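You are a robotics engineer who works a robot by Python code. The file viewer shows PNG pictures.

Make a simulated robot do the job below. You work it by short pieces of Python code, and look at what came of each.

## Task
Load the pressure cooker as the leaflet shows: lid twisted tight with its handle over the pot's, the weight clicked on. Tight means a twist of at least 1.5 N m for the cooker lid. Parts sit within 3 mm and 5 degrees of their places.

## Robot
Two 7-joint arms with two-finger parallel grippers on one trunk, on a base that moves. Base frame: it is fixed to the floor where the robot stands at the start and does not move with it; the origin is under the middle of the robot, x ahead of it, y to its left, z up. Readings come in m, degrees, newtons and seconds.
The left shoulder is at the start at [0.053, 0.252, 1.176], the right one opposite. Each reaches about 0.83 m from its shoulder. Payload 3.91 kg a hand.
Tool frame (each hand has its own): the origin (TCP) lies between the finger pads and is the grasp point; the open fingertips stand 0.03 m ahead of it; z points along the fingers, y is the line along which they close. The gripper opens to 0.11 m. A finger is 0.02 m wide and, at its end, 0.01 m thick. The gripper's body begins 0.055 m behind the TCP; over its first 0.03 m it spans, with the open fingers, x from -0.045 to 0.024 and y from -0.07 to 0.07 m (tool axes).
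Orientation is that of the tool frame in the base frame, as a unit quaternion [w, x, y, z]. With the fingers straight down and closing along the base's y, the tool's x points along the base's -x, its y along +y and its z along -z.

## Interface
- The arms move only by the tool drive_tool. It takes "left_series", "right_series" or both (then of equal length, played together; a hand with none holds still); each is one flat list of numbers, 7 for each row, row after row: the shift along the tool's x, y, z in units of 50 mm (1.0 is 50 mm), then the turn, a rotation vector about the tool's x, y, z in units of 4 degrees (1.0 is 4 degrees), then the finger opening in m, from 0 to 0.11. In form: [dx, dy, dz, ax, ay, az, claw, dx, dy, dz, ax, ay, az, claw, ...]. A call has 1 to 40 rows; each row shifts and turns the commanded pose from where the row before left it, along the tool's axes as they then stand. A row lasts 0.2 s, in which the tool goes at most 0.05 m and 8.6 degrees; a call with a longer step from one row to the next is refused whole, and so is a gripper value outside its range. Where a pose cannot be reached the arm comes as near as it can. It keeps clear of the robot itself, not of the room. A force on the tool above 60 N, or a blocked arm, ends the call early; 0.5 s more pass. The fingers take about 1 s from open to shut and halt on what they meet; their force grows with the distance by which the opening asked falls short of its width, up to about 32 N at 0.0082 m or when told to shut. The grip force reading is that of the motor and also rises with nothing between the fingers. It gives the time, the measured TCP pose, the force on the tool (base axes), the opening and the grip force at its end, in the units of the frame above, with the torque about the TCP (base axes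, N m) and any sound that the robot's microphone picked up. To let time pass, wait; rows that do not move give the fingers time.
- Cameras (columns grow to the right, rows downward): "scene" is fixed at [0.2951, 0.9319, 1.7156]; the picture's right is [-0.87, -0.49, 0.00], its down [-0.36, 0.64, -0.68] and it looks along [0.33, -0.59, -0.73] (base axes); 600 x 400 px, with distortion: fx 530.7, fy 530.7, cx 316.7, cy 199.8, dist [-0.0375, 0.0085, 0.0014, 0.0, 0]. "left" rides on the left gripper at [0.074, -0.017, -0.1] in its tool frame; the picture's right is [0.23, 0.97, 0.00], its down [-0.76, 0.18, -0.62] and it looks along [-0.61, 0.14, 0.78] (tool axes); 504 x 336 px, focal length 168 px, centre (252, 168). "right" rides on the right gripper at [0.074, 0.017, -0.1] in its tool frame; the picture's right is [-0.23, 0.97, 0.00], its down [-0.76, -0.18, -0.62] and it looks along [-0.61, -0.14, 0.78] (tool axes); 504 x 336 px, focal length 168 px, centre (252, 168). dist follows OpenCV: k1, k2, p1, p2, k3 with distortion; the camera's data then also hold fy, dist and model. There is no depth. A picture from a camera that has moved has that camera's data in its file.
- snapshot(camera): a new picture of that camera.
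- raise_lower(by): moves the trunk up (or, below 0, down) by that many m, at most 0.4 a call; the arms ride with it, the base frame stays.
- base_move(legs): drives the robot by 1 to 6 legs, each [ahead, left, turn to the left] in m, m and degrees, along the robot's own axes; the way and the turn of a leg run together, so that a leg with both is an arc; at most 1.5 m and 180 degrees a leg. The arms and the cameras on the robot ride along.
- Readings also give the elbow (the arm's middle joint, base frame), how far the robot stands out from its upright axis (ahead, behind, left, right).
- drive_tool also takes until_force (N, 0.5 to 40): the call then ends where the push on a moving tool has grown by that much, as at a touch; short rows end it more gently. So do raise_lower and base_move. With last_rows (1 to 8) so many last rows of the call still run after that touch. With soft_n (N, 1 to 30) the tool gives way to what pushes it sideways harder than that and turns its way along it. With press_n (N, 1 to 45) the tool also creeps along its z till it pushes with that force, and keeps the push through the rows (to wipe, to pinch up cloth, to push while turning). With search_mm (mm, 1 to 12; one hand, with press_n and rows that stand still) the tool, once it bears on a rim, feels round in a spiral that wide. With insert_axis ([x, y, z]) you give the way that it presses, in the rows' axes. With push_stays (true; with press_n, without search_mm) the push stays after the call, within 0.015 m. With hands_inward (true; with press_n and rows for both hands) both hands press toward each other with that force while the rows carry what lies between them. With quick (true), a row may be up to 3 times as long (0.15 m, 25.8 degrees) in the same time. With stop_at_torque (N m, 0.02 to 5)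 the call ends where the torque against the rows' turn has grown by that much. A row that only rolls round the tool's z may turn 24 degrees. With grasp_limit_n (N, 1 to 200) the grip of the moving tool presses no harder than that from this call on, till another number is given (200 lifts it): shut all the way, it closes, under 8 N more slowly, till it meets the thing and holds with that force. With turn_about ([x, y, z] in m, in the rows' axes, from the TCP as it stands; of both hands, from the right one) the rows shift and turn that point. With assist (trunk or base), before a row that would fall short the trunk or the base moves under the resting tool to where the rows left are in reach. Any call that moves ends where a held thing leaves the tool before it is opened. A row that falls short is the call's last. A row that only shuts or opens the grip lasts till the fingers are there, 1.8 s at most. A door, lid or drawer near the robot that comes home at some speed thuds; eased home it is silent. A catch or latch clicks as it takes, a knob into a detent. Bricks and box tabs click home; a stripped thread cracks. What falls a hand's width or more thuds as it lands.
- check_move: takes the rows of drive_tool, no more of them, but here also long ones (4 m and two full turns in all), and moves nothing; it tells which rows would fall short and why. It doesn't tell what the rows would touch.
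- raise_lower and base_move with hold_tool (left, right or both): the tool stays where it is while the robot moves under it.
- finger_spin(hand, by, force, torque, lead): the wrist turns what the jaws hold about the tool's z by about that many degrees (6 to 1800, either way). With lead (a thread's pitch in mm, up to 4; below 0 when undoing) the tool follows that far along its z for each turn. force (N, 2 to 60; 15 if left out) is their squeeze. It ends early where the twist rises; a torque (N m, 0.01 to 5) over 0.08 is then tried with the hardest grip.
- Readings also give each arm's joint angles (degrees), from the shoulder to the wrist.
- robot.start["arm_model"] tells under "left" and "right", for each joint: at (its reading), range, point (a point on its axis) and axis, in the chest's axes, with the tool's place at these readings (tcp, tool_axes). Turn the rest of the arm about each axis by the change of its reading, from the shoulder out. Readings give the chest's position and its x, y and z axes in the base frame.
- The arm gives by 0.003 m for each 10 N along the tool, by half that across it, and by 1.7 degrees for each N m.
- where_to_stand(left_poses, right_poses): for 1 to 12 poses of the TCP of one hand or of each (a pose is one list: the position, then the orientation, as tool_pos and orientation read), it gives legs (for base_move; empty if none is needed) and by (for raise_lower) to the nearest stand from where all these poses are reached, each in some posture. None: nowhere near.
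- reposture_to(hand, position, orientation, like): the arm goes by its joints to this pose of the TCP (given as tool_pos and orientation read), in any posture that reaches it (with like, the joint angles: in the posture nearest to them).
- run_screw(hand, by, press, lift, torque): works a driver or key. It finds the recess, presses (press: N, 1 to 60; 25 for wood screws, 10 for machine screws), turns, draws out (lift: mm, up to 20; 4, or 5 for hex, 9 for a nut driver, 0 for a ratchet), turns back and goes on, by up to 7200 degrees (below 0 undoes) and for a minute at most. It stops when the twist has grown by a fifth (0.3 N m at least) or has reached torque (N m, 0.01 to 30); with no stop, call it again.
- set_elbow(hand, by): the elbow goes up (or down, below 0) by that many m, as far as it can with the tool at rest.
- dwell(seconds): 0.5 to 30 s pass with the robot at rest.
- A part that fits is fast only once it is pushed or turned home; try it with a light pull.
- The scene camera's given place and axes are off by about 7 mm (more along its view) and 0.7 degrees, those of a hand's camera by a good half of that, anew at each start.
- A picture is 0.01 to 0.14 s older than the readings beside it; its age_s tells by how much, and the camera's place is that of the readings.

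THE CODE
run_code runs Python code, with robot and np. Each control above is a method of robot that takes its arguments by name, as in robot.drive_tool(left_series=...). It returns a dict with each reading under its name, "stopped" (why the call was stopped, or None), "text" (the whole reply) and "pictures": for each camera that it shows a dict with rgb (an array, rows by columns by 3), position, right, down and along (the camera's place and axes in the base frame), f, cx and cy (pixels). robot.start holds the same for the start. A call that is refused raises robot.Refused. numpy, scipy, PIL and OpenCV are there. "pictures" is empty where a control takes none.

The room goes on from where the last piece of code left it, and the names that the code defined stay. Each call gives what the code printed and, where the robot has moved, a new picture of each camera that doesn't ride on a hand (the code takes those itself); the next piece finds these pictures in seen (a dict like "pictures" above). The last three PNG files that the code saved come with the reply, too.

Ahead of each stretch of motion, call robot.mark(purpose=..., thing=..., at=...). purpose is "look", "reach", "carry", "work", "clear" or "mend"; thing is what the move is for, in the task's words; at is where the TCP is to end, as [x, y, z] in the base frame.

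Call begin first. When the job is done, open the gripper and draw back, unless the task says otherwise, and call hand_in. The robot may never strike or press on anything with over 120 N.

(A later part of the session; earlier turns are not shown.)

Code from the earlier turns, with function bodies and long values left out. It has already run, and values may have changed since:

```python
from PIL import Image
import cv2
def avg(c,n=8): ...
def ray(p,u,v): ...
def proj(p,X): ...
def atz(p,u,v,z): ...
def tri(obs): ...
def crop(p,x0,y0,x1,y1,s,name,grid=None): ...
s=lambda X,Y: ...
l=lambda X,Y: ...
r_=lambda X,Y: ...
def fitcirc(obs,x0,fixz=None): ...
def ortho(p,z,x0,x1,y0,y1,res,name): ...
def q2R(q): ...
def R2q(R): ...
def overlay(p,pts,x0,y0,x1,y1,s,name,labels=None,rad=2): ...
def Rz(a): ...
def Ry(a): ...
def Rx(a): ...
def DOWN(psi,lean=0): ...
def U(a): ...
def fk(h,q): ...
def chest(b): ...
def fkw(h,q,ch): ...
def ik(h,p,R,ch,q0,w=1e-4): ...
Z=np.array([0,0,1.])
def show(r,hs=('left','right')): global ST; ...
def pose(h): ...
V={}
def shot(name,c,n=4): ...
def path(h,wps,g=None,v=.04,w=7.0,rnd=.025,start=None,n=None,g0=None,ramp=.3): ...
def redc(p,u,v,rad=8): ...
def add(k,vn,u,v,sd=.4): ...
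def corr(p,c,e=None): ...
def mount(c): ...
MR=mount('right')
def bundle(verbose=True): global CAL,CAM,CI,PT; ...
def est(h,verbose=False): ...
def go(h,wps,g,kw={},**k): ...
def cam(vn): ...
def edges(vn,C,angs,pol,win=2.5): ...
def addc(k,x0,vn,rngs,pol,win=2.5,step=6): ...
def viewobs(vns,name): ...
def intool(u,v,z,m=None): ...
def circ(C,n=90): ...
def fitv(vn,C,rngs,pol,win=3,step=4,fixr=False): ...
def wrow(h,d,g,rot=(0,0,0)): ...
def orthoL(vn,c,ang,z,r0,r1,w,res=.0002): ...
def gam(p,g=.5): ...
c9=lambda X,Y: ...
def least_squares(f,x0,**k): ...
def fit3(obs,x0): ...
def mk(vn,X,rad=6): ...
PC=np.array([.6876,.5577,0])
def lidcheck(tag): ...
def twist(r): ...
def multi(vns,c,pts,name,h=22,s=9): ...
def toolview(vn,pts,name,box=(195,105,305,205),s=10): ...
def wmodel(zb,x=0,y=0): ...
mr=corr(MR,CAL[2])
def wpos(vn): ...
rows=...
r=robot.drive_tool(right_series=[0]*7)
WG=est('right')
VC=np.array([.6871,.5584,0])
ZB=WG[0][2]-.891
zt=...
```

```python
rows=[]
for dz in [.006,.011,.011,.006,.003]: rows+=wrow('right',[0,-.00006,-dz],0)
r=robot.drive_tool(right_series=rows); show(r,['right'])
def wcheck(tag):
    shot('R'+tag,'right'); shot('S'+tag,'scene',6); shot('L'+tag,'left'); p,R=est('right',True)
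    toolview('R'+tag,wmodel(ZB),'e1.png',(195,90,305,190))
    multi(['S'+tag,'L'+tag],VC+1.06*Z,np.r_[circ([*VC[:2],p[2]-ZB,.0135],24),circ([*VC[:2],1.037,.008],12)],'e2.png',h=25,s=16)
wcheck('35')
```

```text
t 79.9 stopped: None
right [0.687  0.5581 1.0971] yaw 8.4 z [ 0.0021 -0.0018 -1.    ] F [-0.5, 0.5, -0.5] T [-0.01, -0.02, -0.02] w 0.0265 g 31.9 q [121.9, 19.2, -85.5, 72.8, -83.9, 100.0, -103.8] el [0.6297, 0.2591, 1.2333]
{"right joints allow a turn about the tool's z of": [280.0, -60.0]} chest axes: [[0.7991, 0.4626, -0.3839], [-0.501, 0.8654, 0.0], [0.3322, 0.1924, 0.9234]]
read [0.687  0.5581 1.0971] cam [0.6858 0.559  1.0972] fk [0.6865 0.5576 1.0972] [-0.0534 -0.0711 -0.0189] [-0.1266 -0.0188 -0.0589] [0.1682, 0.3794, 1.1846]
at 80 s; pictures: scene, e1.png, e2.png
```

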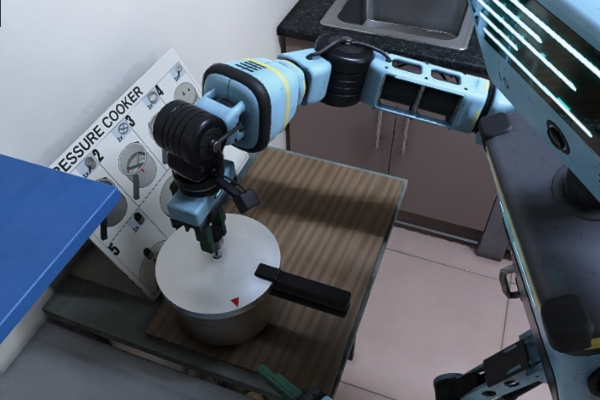

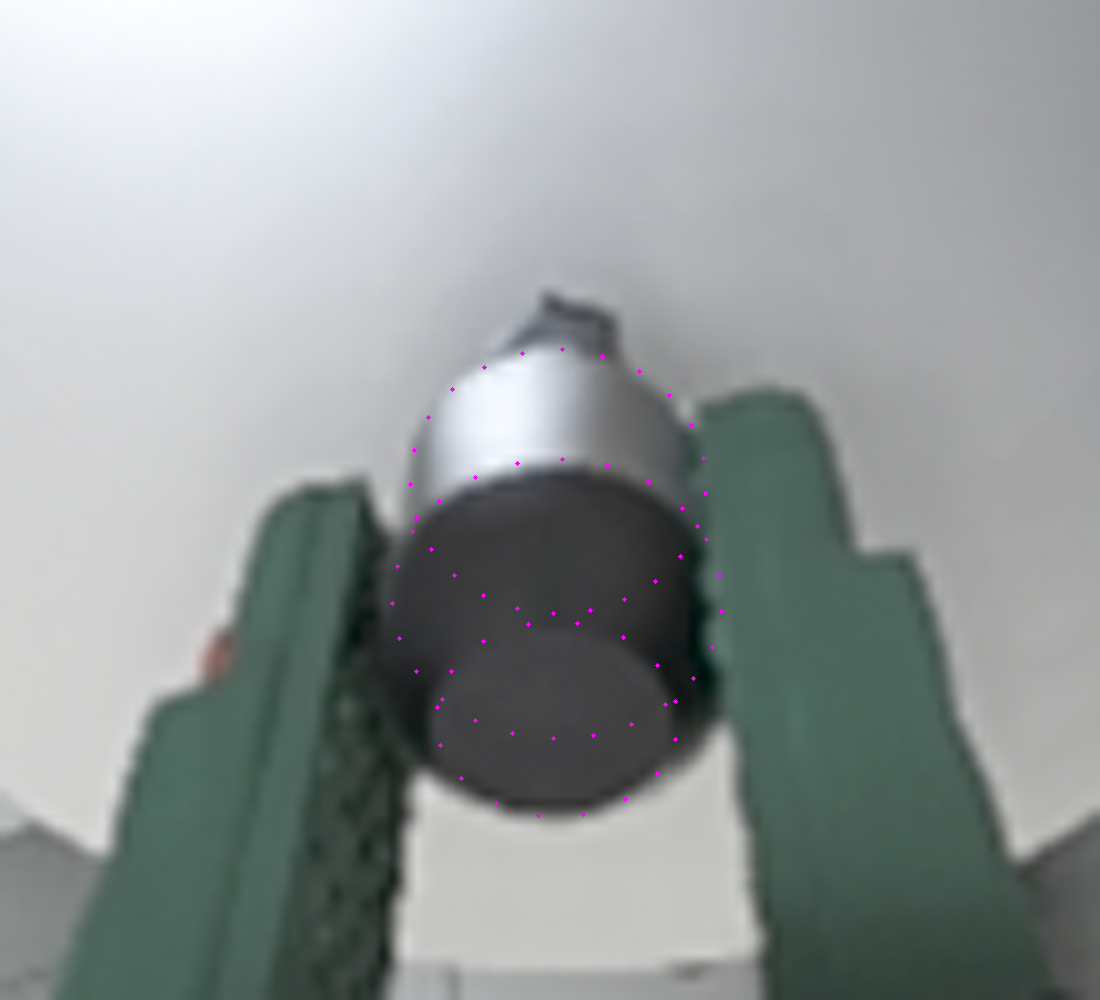

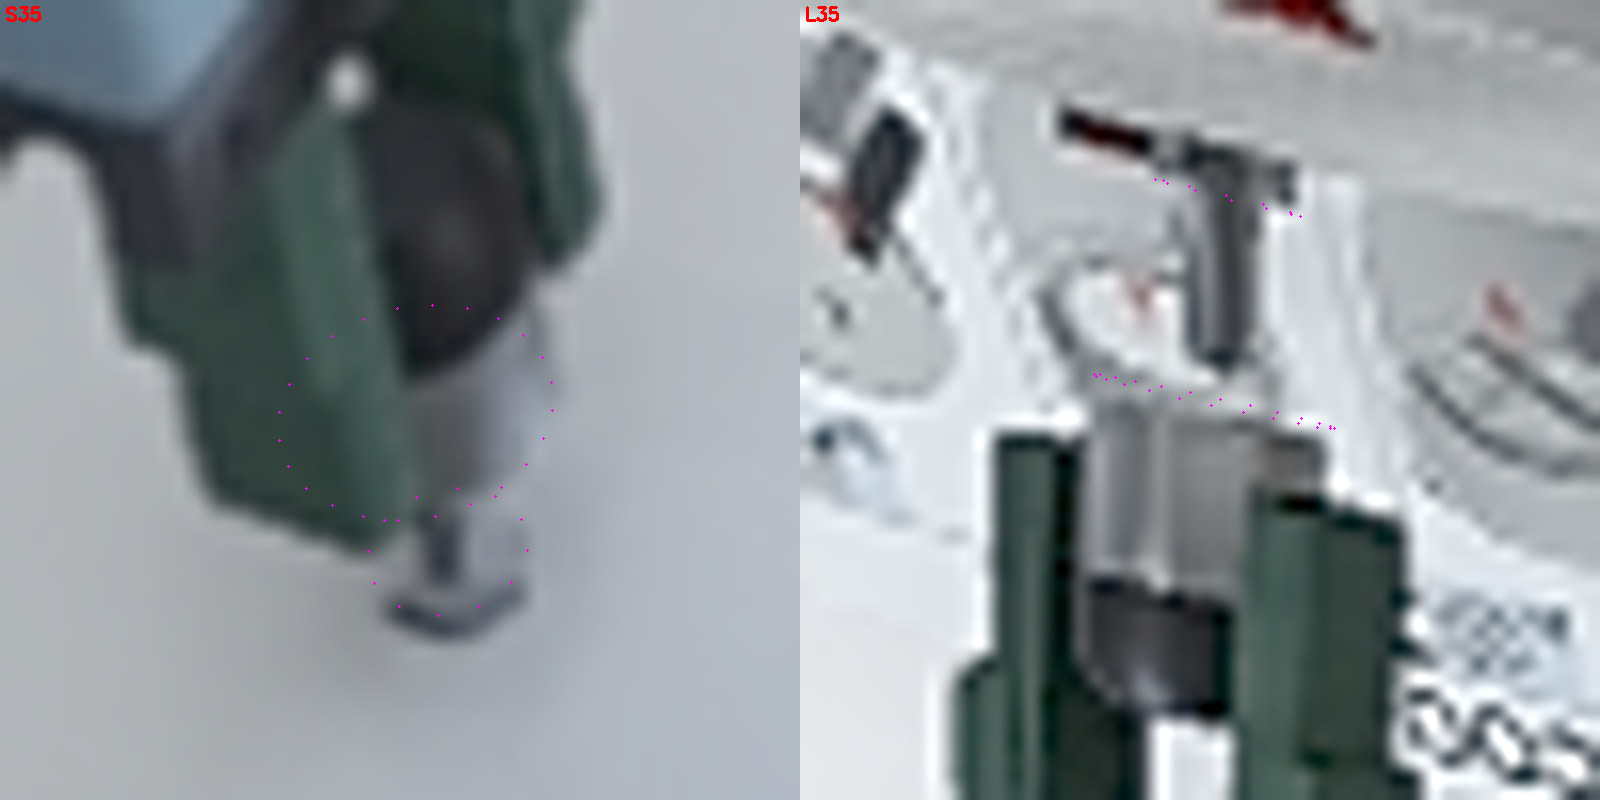

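```python
robot.mark(purpose='work',thing='weight',at=[.687,.558,1.073])
r=robot.drive_tool(right_series=wrow('right',[.0002,.0003,-.002],0)+wrow('right',[0,0,-.002],0)*14,until_force=6); show(r,['right'])
wcheck('36')
```

```text
t 83.3 stopped: stopped in row 14 (right hand): the force on the tool changed by as much as was asked; the commanded pose now lies on the row's line, as far along as the tool got
right [0.6854 0.5589 1.074 ] yaw 8.4 z [ 0.0001 -0.002  -1.    ] F [1.4, 0.5, -2.2] T [0.01, 0.08, 0.01] w 0.0265 g 32.1 q [119.8, 19.7, -86.2, 74.0, -85.1, 98.0, -103.4] el [0.6307, 0.2609, 1.2191]
{"right joints allow a turn about the tool's z of": [280.0, -60.0], 'heard': 'snap', 'stopped in row 14 (right hand)': "the force on the tool changed by as much as was asked; the commanded pose now lies on the row's line, as far along as the tool got"} stopped in row 14 (right hand): the force on the tool changed by as much as was asked; the commanded pose now lies on the row's line, as far along as the tool got
read [0.6854 0.5589 1.074 ] cam [0.6873 0.5584 1.0732] fk [0.6866 0.5583 1.0737] [-0.0033 -0.0174 -0.0585] [-0.0474  0.074  -0.0466] [0.1683, 0.3795, 1.1845]
at 83 s; pictures: scene, e1.png, e2.png
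```

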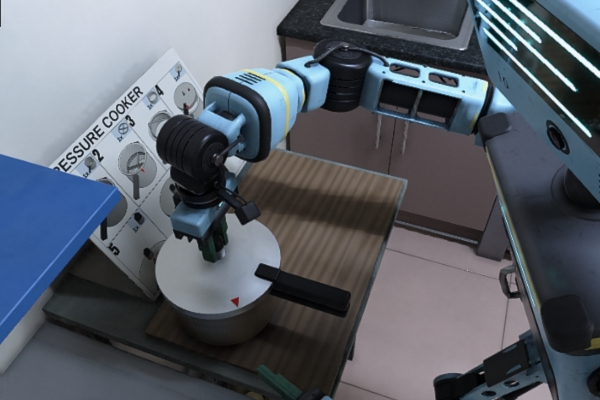

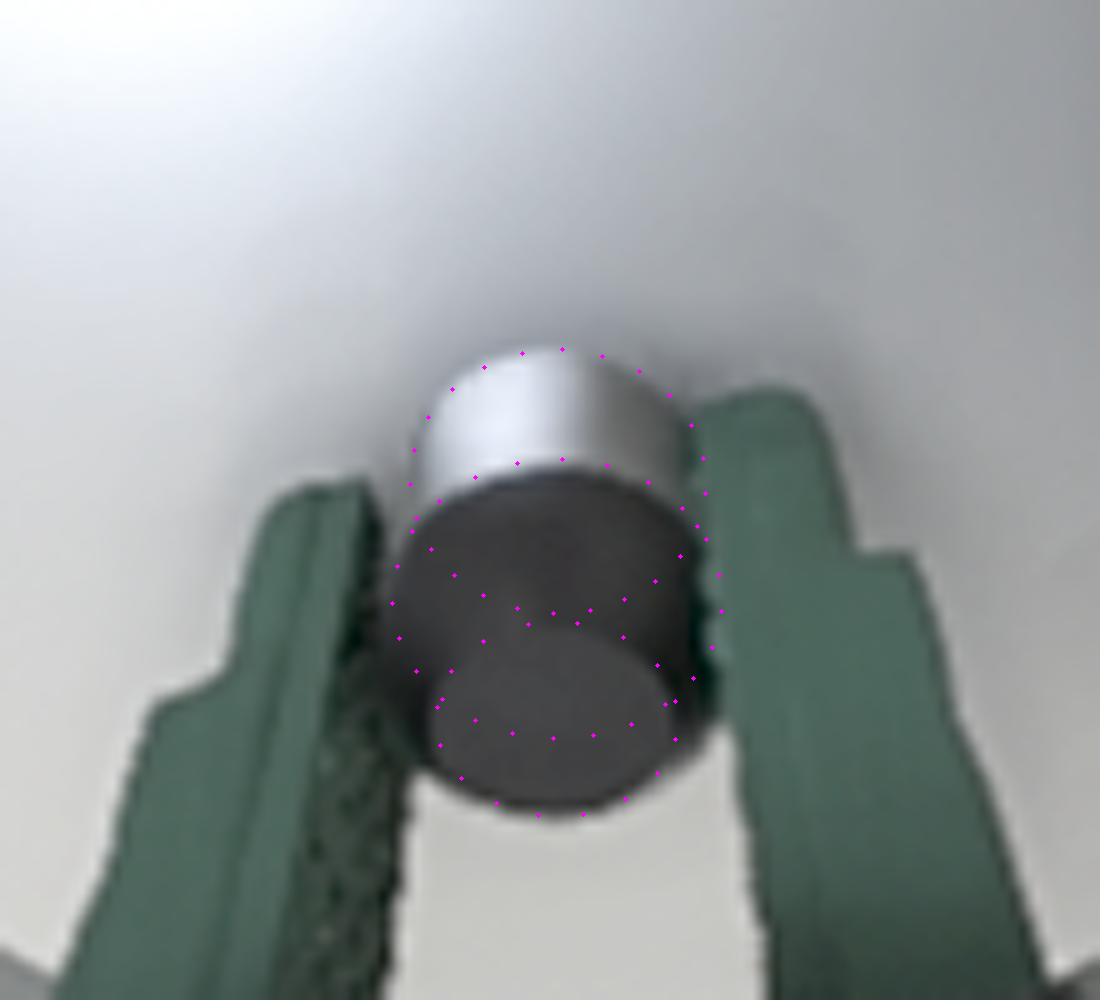

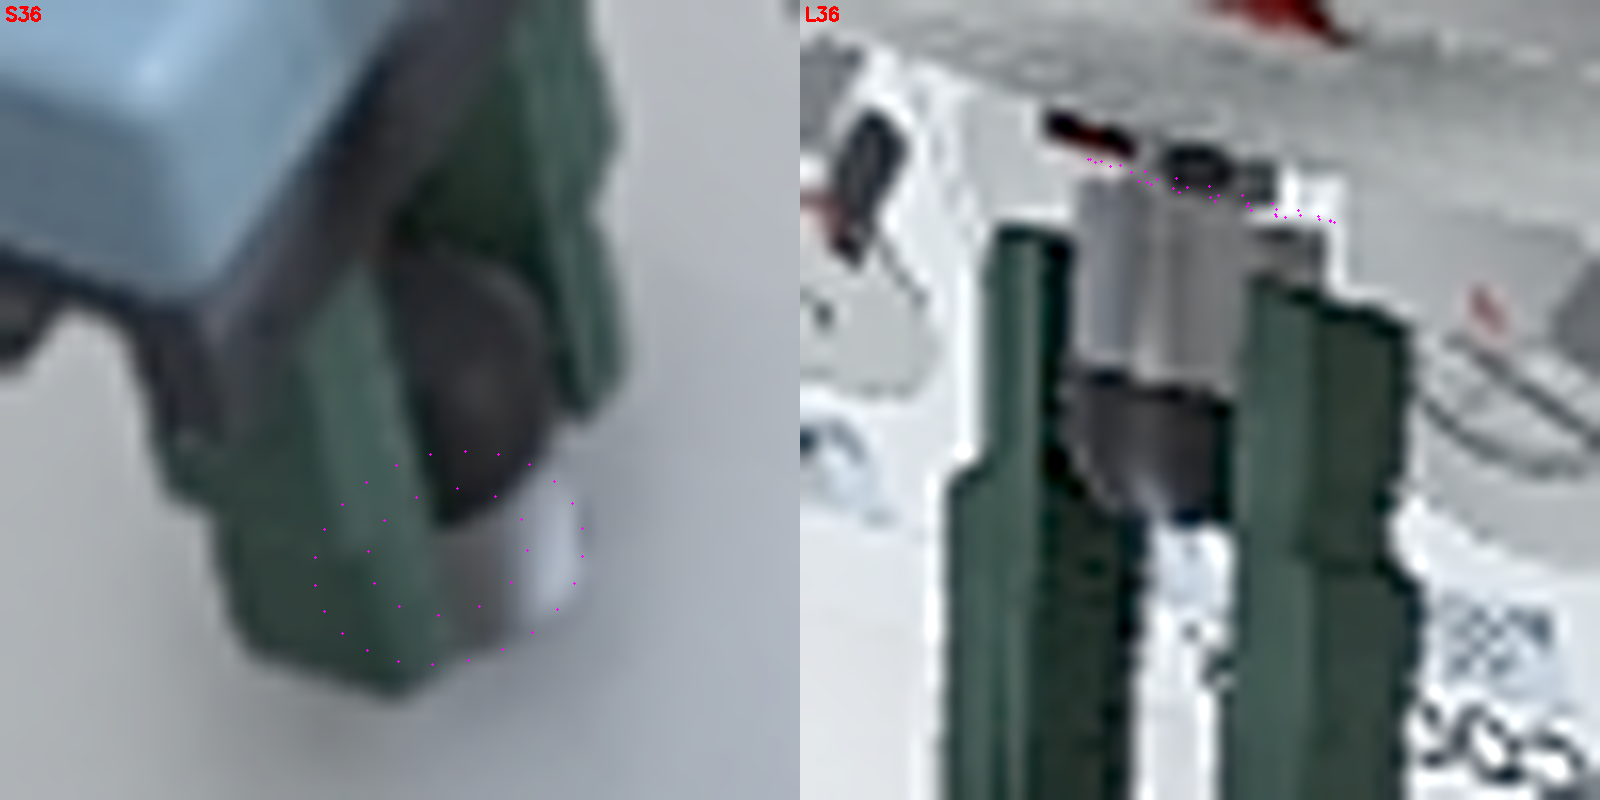

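```python
r=robot.drive_tool(right_series=wrow('right',[0,0,-.001],0)*3+[0]*21); show(r,['right']); print(est('right')[0])
Sa=shot('Sa','scene',6); La=shot('La','left')
r=robot.drive_tool(right_series=wrow('right',[0,0,.0012],0)*3+[0]*28); show(r,['right']); print(est('right')[0])
Sb=shot('Sb','scene',6); Lb=shot('Lb','left')
multi(['La','Lb'],VC+1.06*Z,circ([*VC[:2],1.037,.008],12),'e2.png',h=25,s=16)
```

```text
t 84.5 stopped: None
right [0.6853 0.559  1.074 ] yaw 8.4 z [ 0.0001 -0.002  -1.    ] F [1.4, -1.5, 3.8] T [-0.12, 0.07, 0.05] w 0.0265 g 32.0 q [119.8, 19.6, -86.2, 73.9, -85.2, 98.1, -103.4] el [0.6307, 0.2609, 1.2191]
{'left_mean force': [0.04, 0.06, 0.14], 'right_mean force': [1.64, -1.96, 4.36], "right joints allow a turn about the tool's z of": [280.0, -60.0]} chest axes: [[0.7992, 0.4628, -0.3836], [-0.501, 0.8654, 0.0002], [0.3321, 0.192, 0.9235]]
[0.6864 0.5585 1.0738]
t 86.0 stopped: None
right [0.6853 0.5589 1.074 ] yaw 8.4 z [ 0.0001 -0.002  -1.    ] F [3.2, 1.7, -3.8] T [-0.06, 0.01, 0.08] w 0.0265 g 32.5 q [119.8, 19.7, -86.2, 74.2, -85.2, 98.1, -103.3] el [0.6307, 0.2609, 1.2191]
{'left_mean force': [0.05, -0.22, 0.12], 'right_mean force': [2.13, 1.62, -3.58], "right joints allow a turn about the tool's z of": [280.0, -60.0]} chest axes: [[0.7989, 0.4626, -0.3844], [-0.5011, 0.8654, 0.0], [0.3327, 0.1926, 0.9232]]
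[0.6863 0.5586 1.0736]
at 86 s; pictures: scene, e2.png
```

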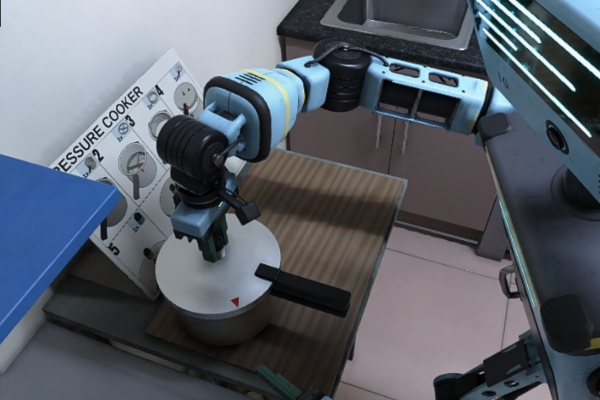

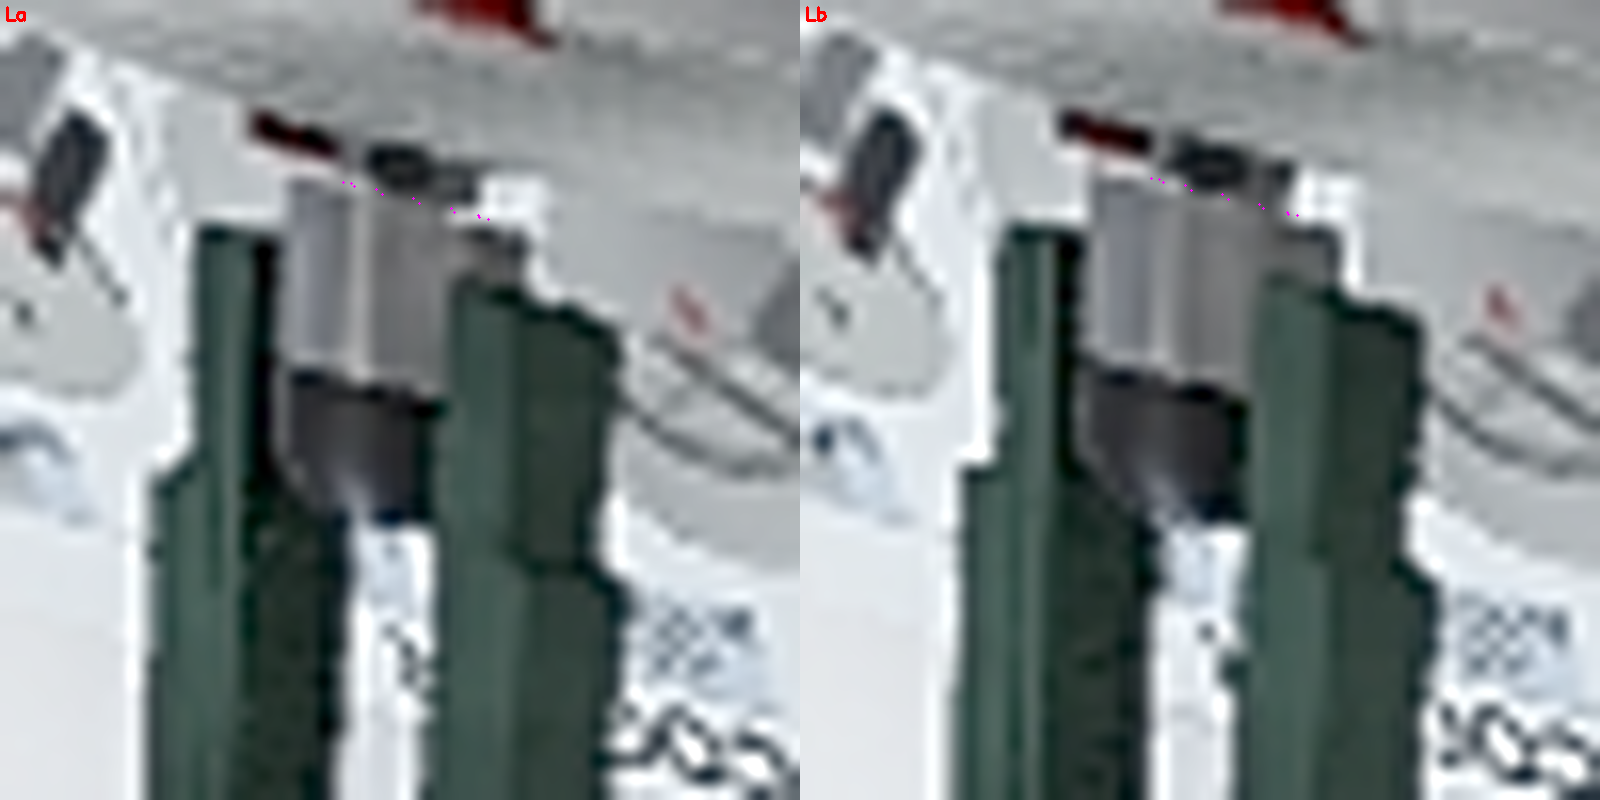

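```python
robot.mark(purpose='clear',thing='weight',at=[.60,.38,1.17])
r=robot.drive_tool(right_series=wrow('right',[0,0,-.001],.026)+[0,0,0,0,0,0,.06]); show(r,['right'])
wps=[(VC+1.15*Z,DOWN(8.4)),(np.array([.60,.38,1.17]),DOWN(8.4))]
t=robot.check_move(right_series=path('right',wps,g=.09))['text']; print(t)
if 'every row' in t and r['right_gripper_width']>.045:
    go('right',wps,.09)
    S40=shot('S40','scene',8); L40=shot('L40','left'); R40=shot('R40','right')
    print('lid',fitv('S40',[*PC[:2],1.0205,.1018],[(-160,175)],-1))
    lm=VC+.0897*U(144.5)+1.024*Z; print('lid mark then/now',mk('S27',lm),mk('S40',lm))
    crop(gam(S40,.7),130,150,400,370,6,'e1.png'); Image.fromarray(cv2.resize(L40['rgb'][::-1,::-1][190:,230:],None,fx=5,fy=5,interpolation=cv2.INTER_CUBIC)).save('e2.png'); crop(R40,0,0,504,336,3,'e3.png')
```

```text
t 86.8 stopped: None
right [0.6859 0.5582 1.0756] yaw 8.4 z [ 0.0001 -0.002  -1.    ] F [-0.4, -0.2, 0.2] T [0.0, 0.0, -0.02] w 0.0597 g 0.1 q [119.9, 19.8, -86.1, 74.4, -85.1, 98.2, -103.1] el [0.6315, 0.2592, 1.2214]
{"right joints allow a turn about the tool's z of": [280.0, -60.0]} chest axes: [[0.7991, 0.4626, -0.384], [-0.501, 0.8654, 0.0], [0.3323, 0.1924, 0.9233]]
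every row is in reach
t 88.9 stopped: None
right [0.5994 0.3804 1.1708] yaw 7.9 z [-0.0024  0.0058 -1.    ] F [-0.7, -0.3, 0.4] T [-0.03, 0.01, -0.02] w 0.0907 g 0.1 q [134.5, 48.4, -83.1, 113.7, -66.7, 104.5, -88.7] el [0.619, 0.0849, 1.2722]
{"right joints allow a turn about the tool's z of": [270.0, -80.0]} chest axes: [[0.7982, 0.4622, -0.3863], [-0.5011, 0.8654, 0.0001], [0.3343, 0.1935, 0.9224]]
aim [0.6  0.38 1.17] est [0.5988 0.3802 1.1695]
lid (array([0.687 , 0.5586, 1.0205, 0.1015]), 84, 0.15)
lid mark then/now [0.6146 0.6107 1.024 ] [0.6145 0.6108 1.024 ]
at 89 s; pictures: scene, e1.png, e2.png, e3.png
```

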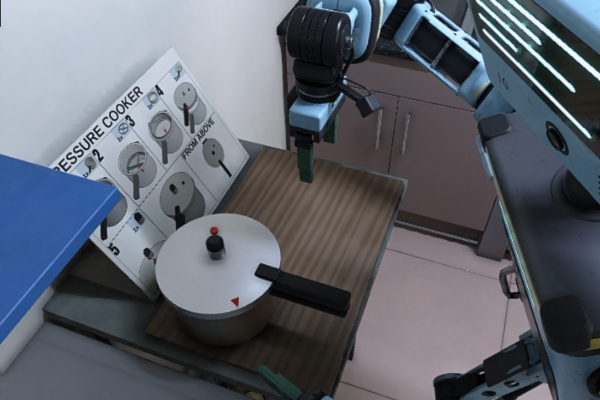

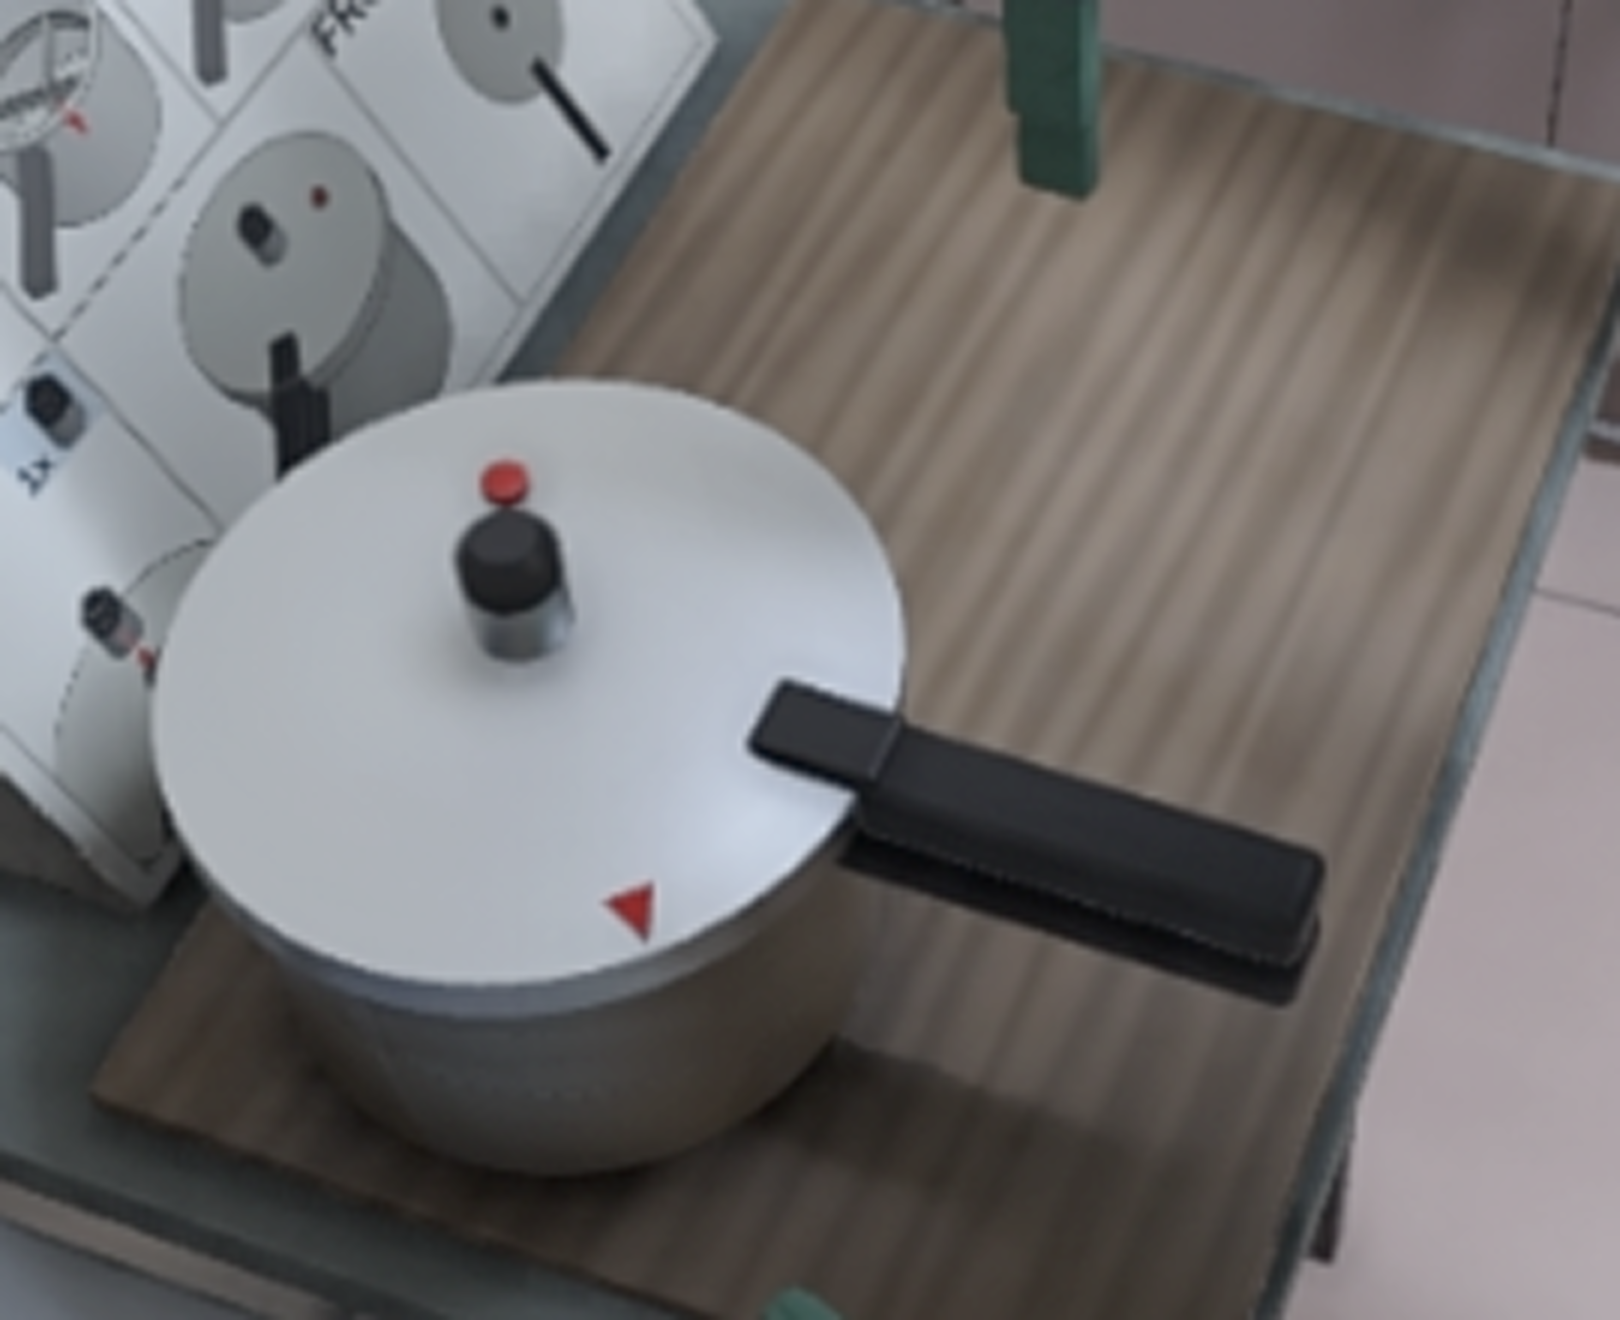

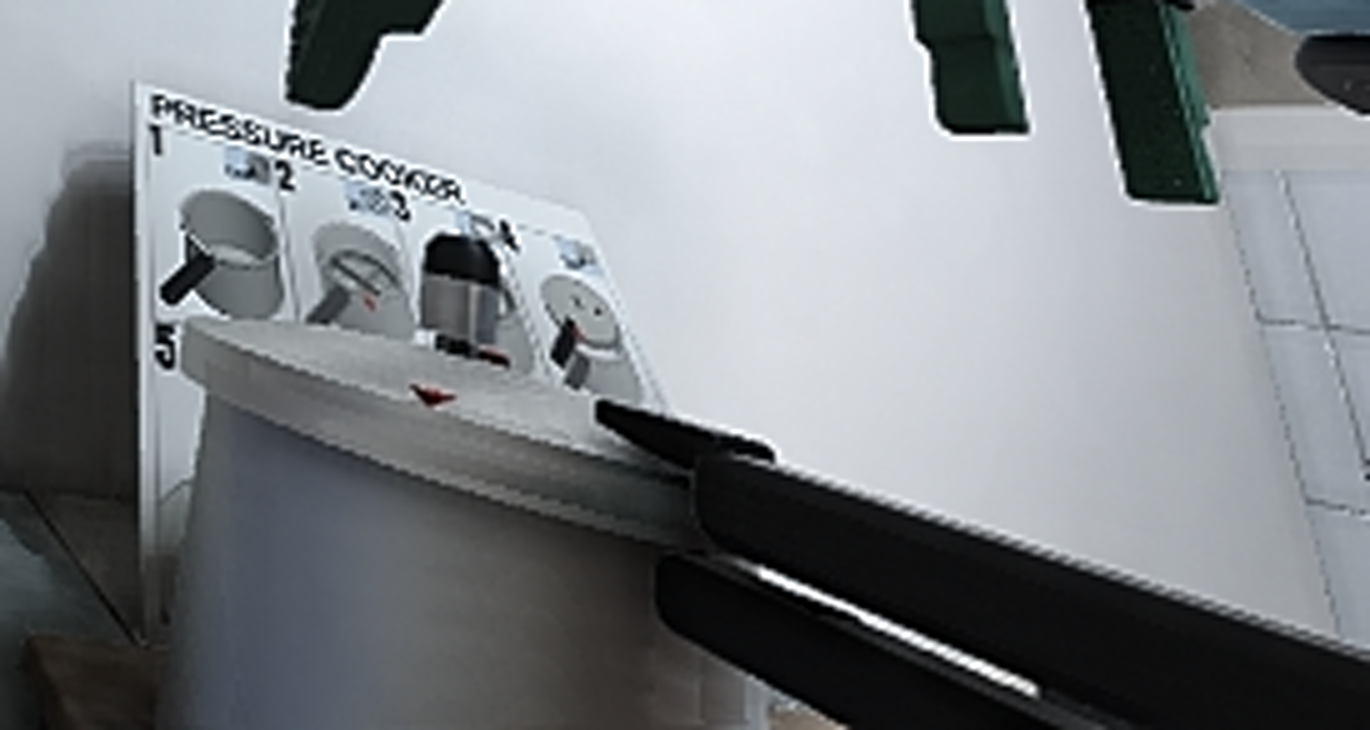

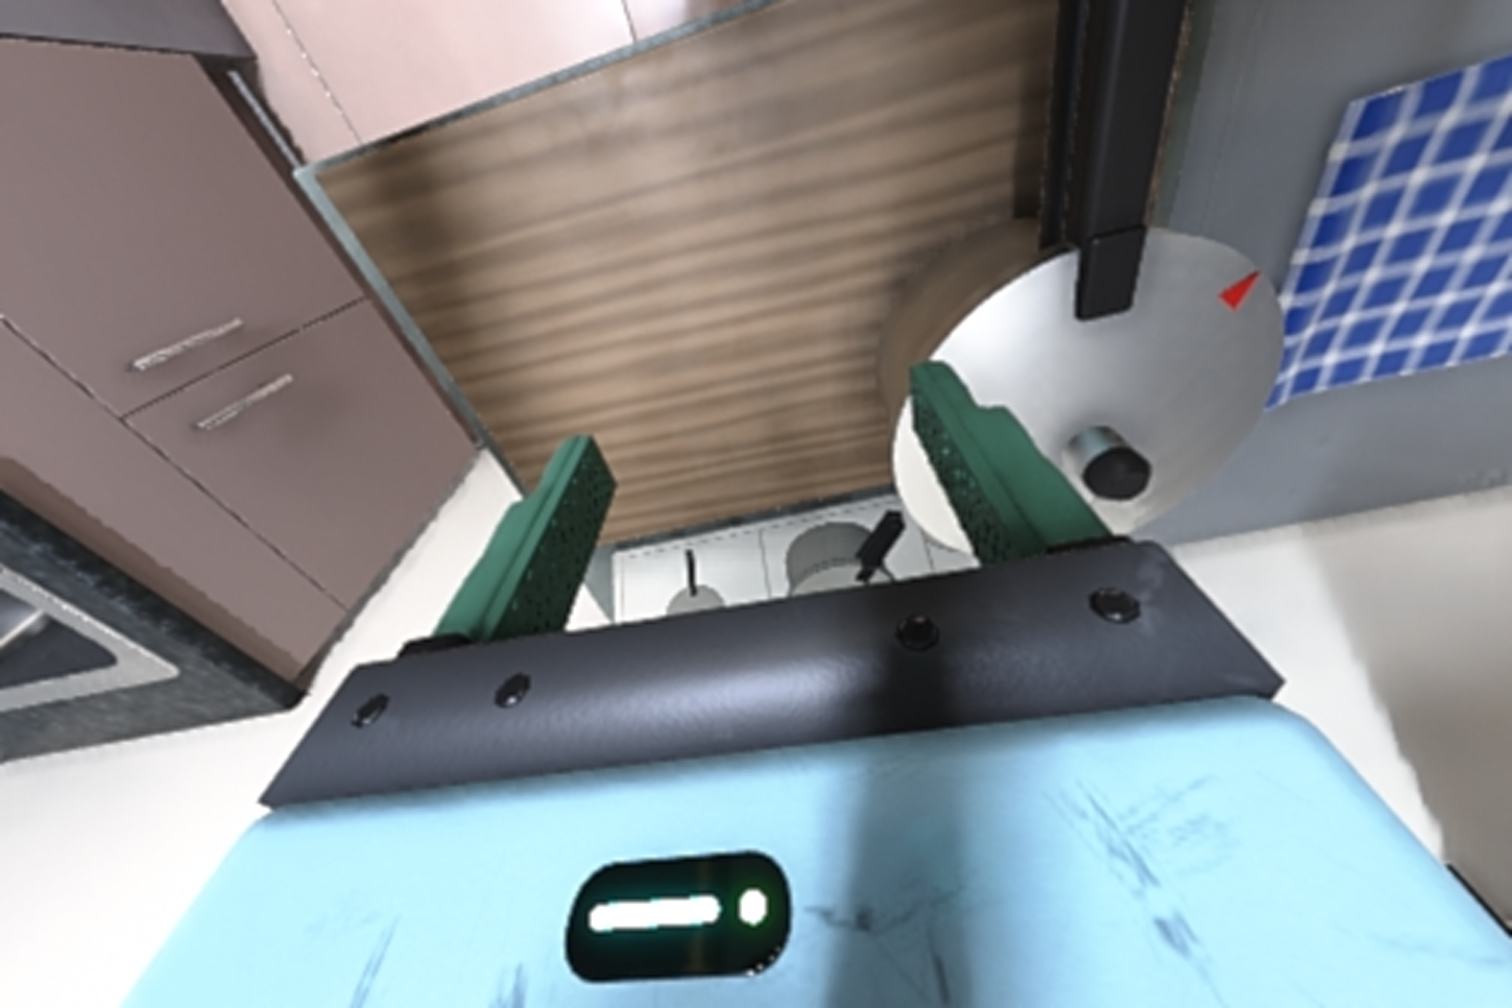

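Request:
hand_in()

```text
Handed in.
```

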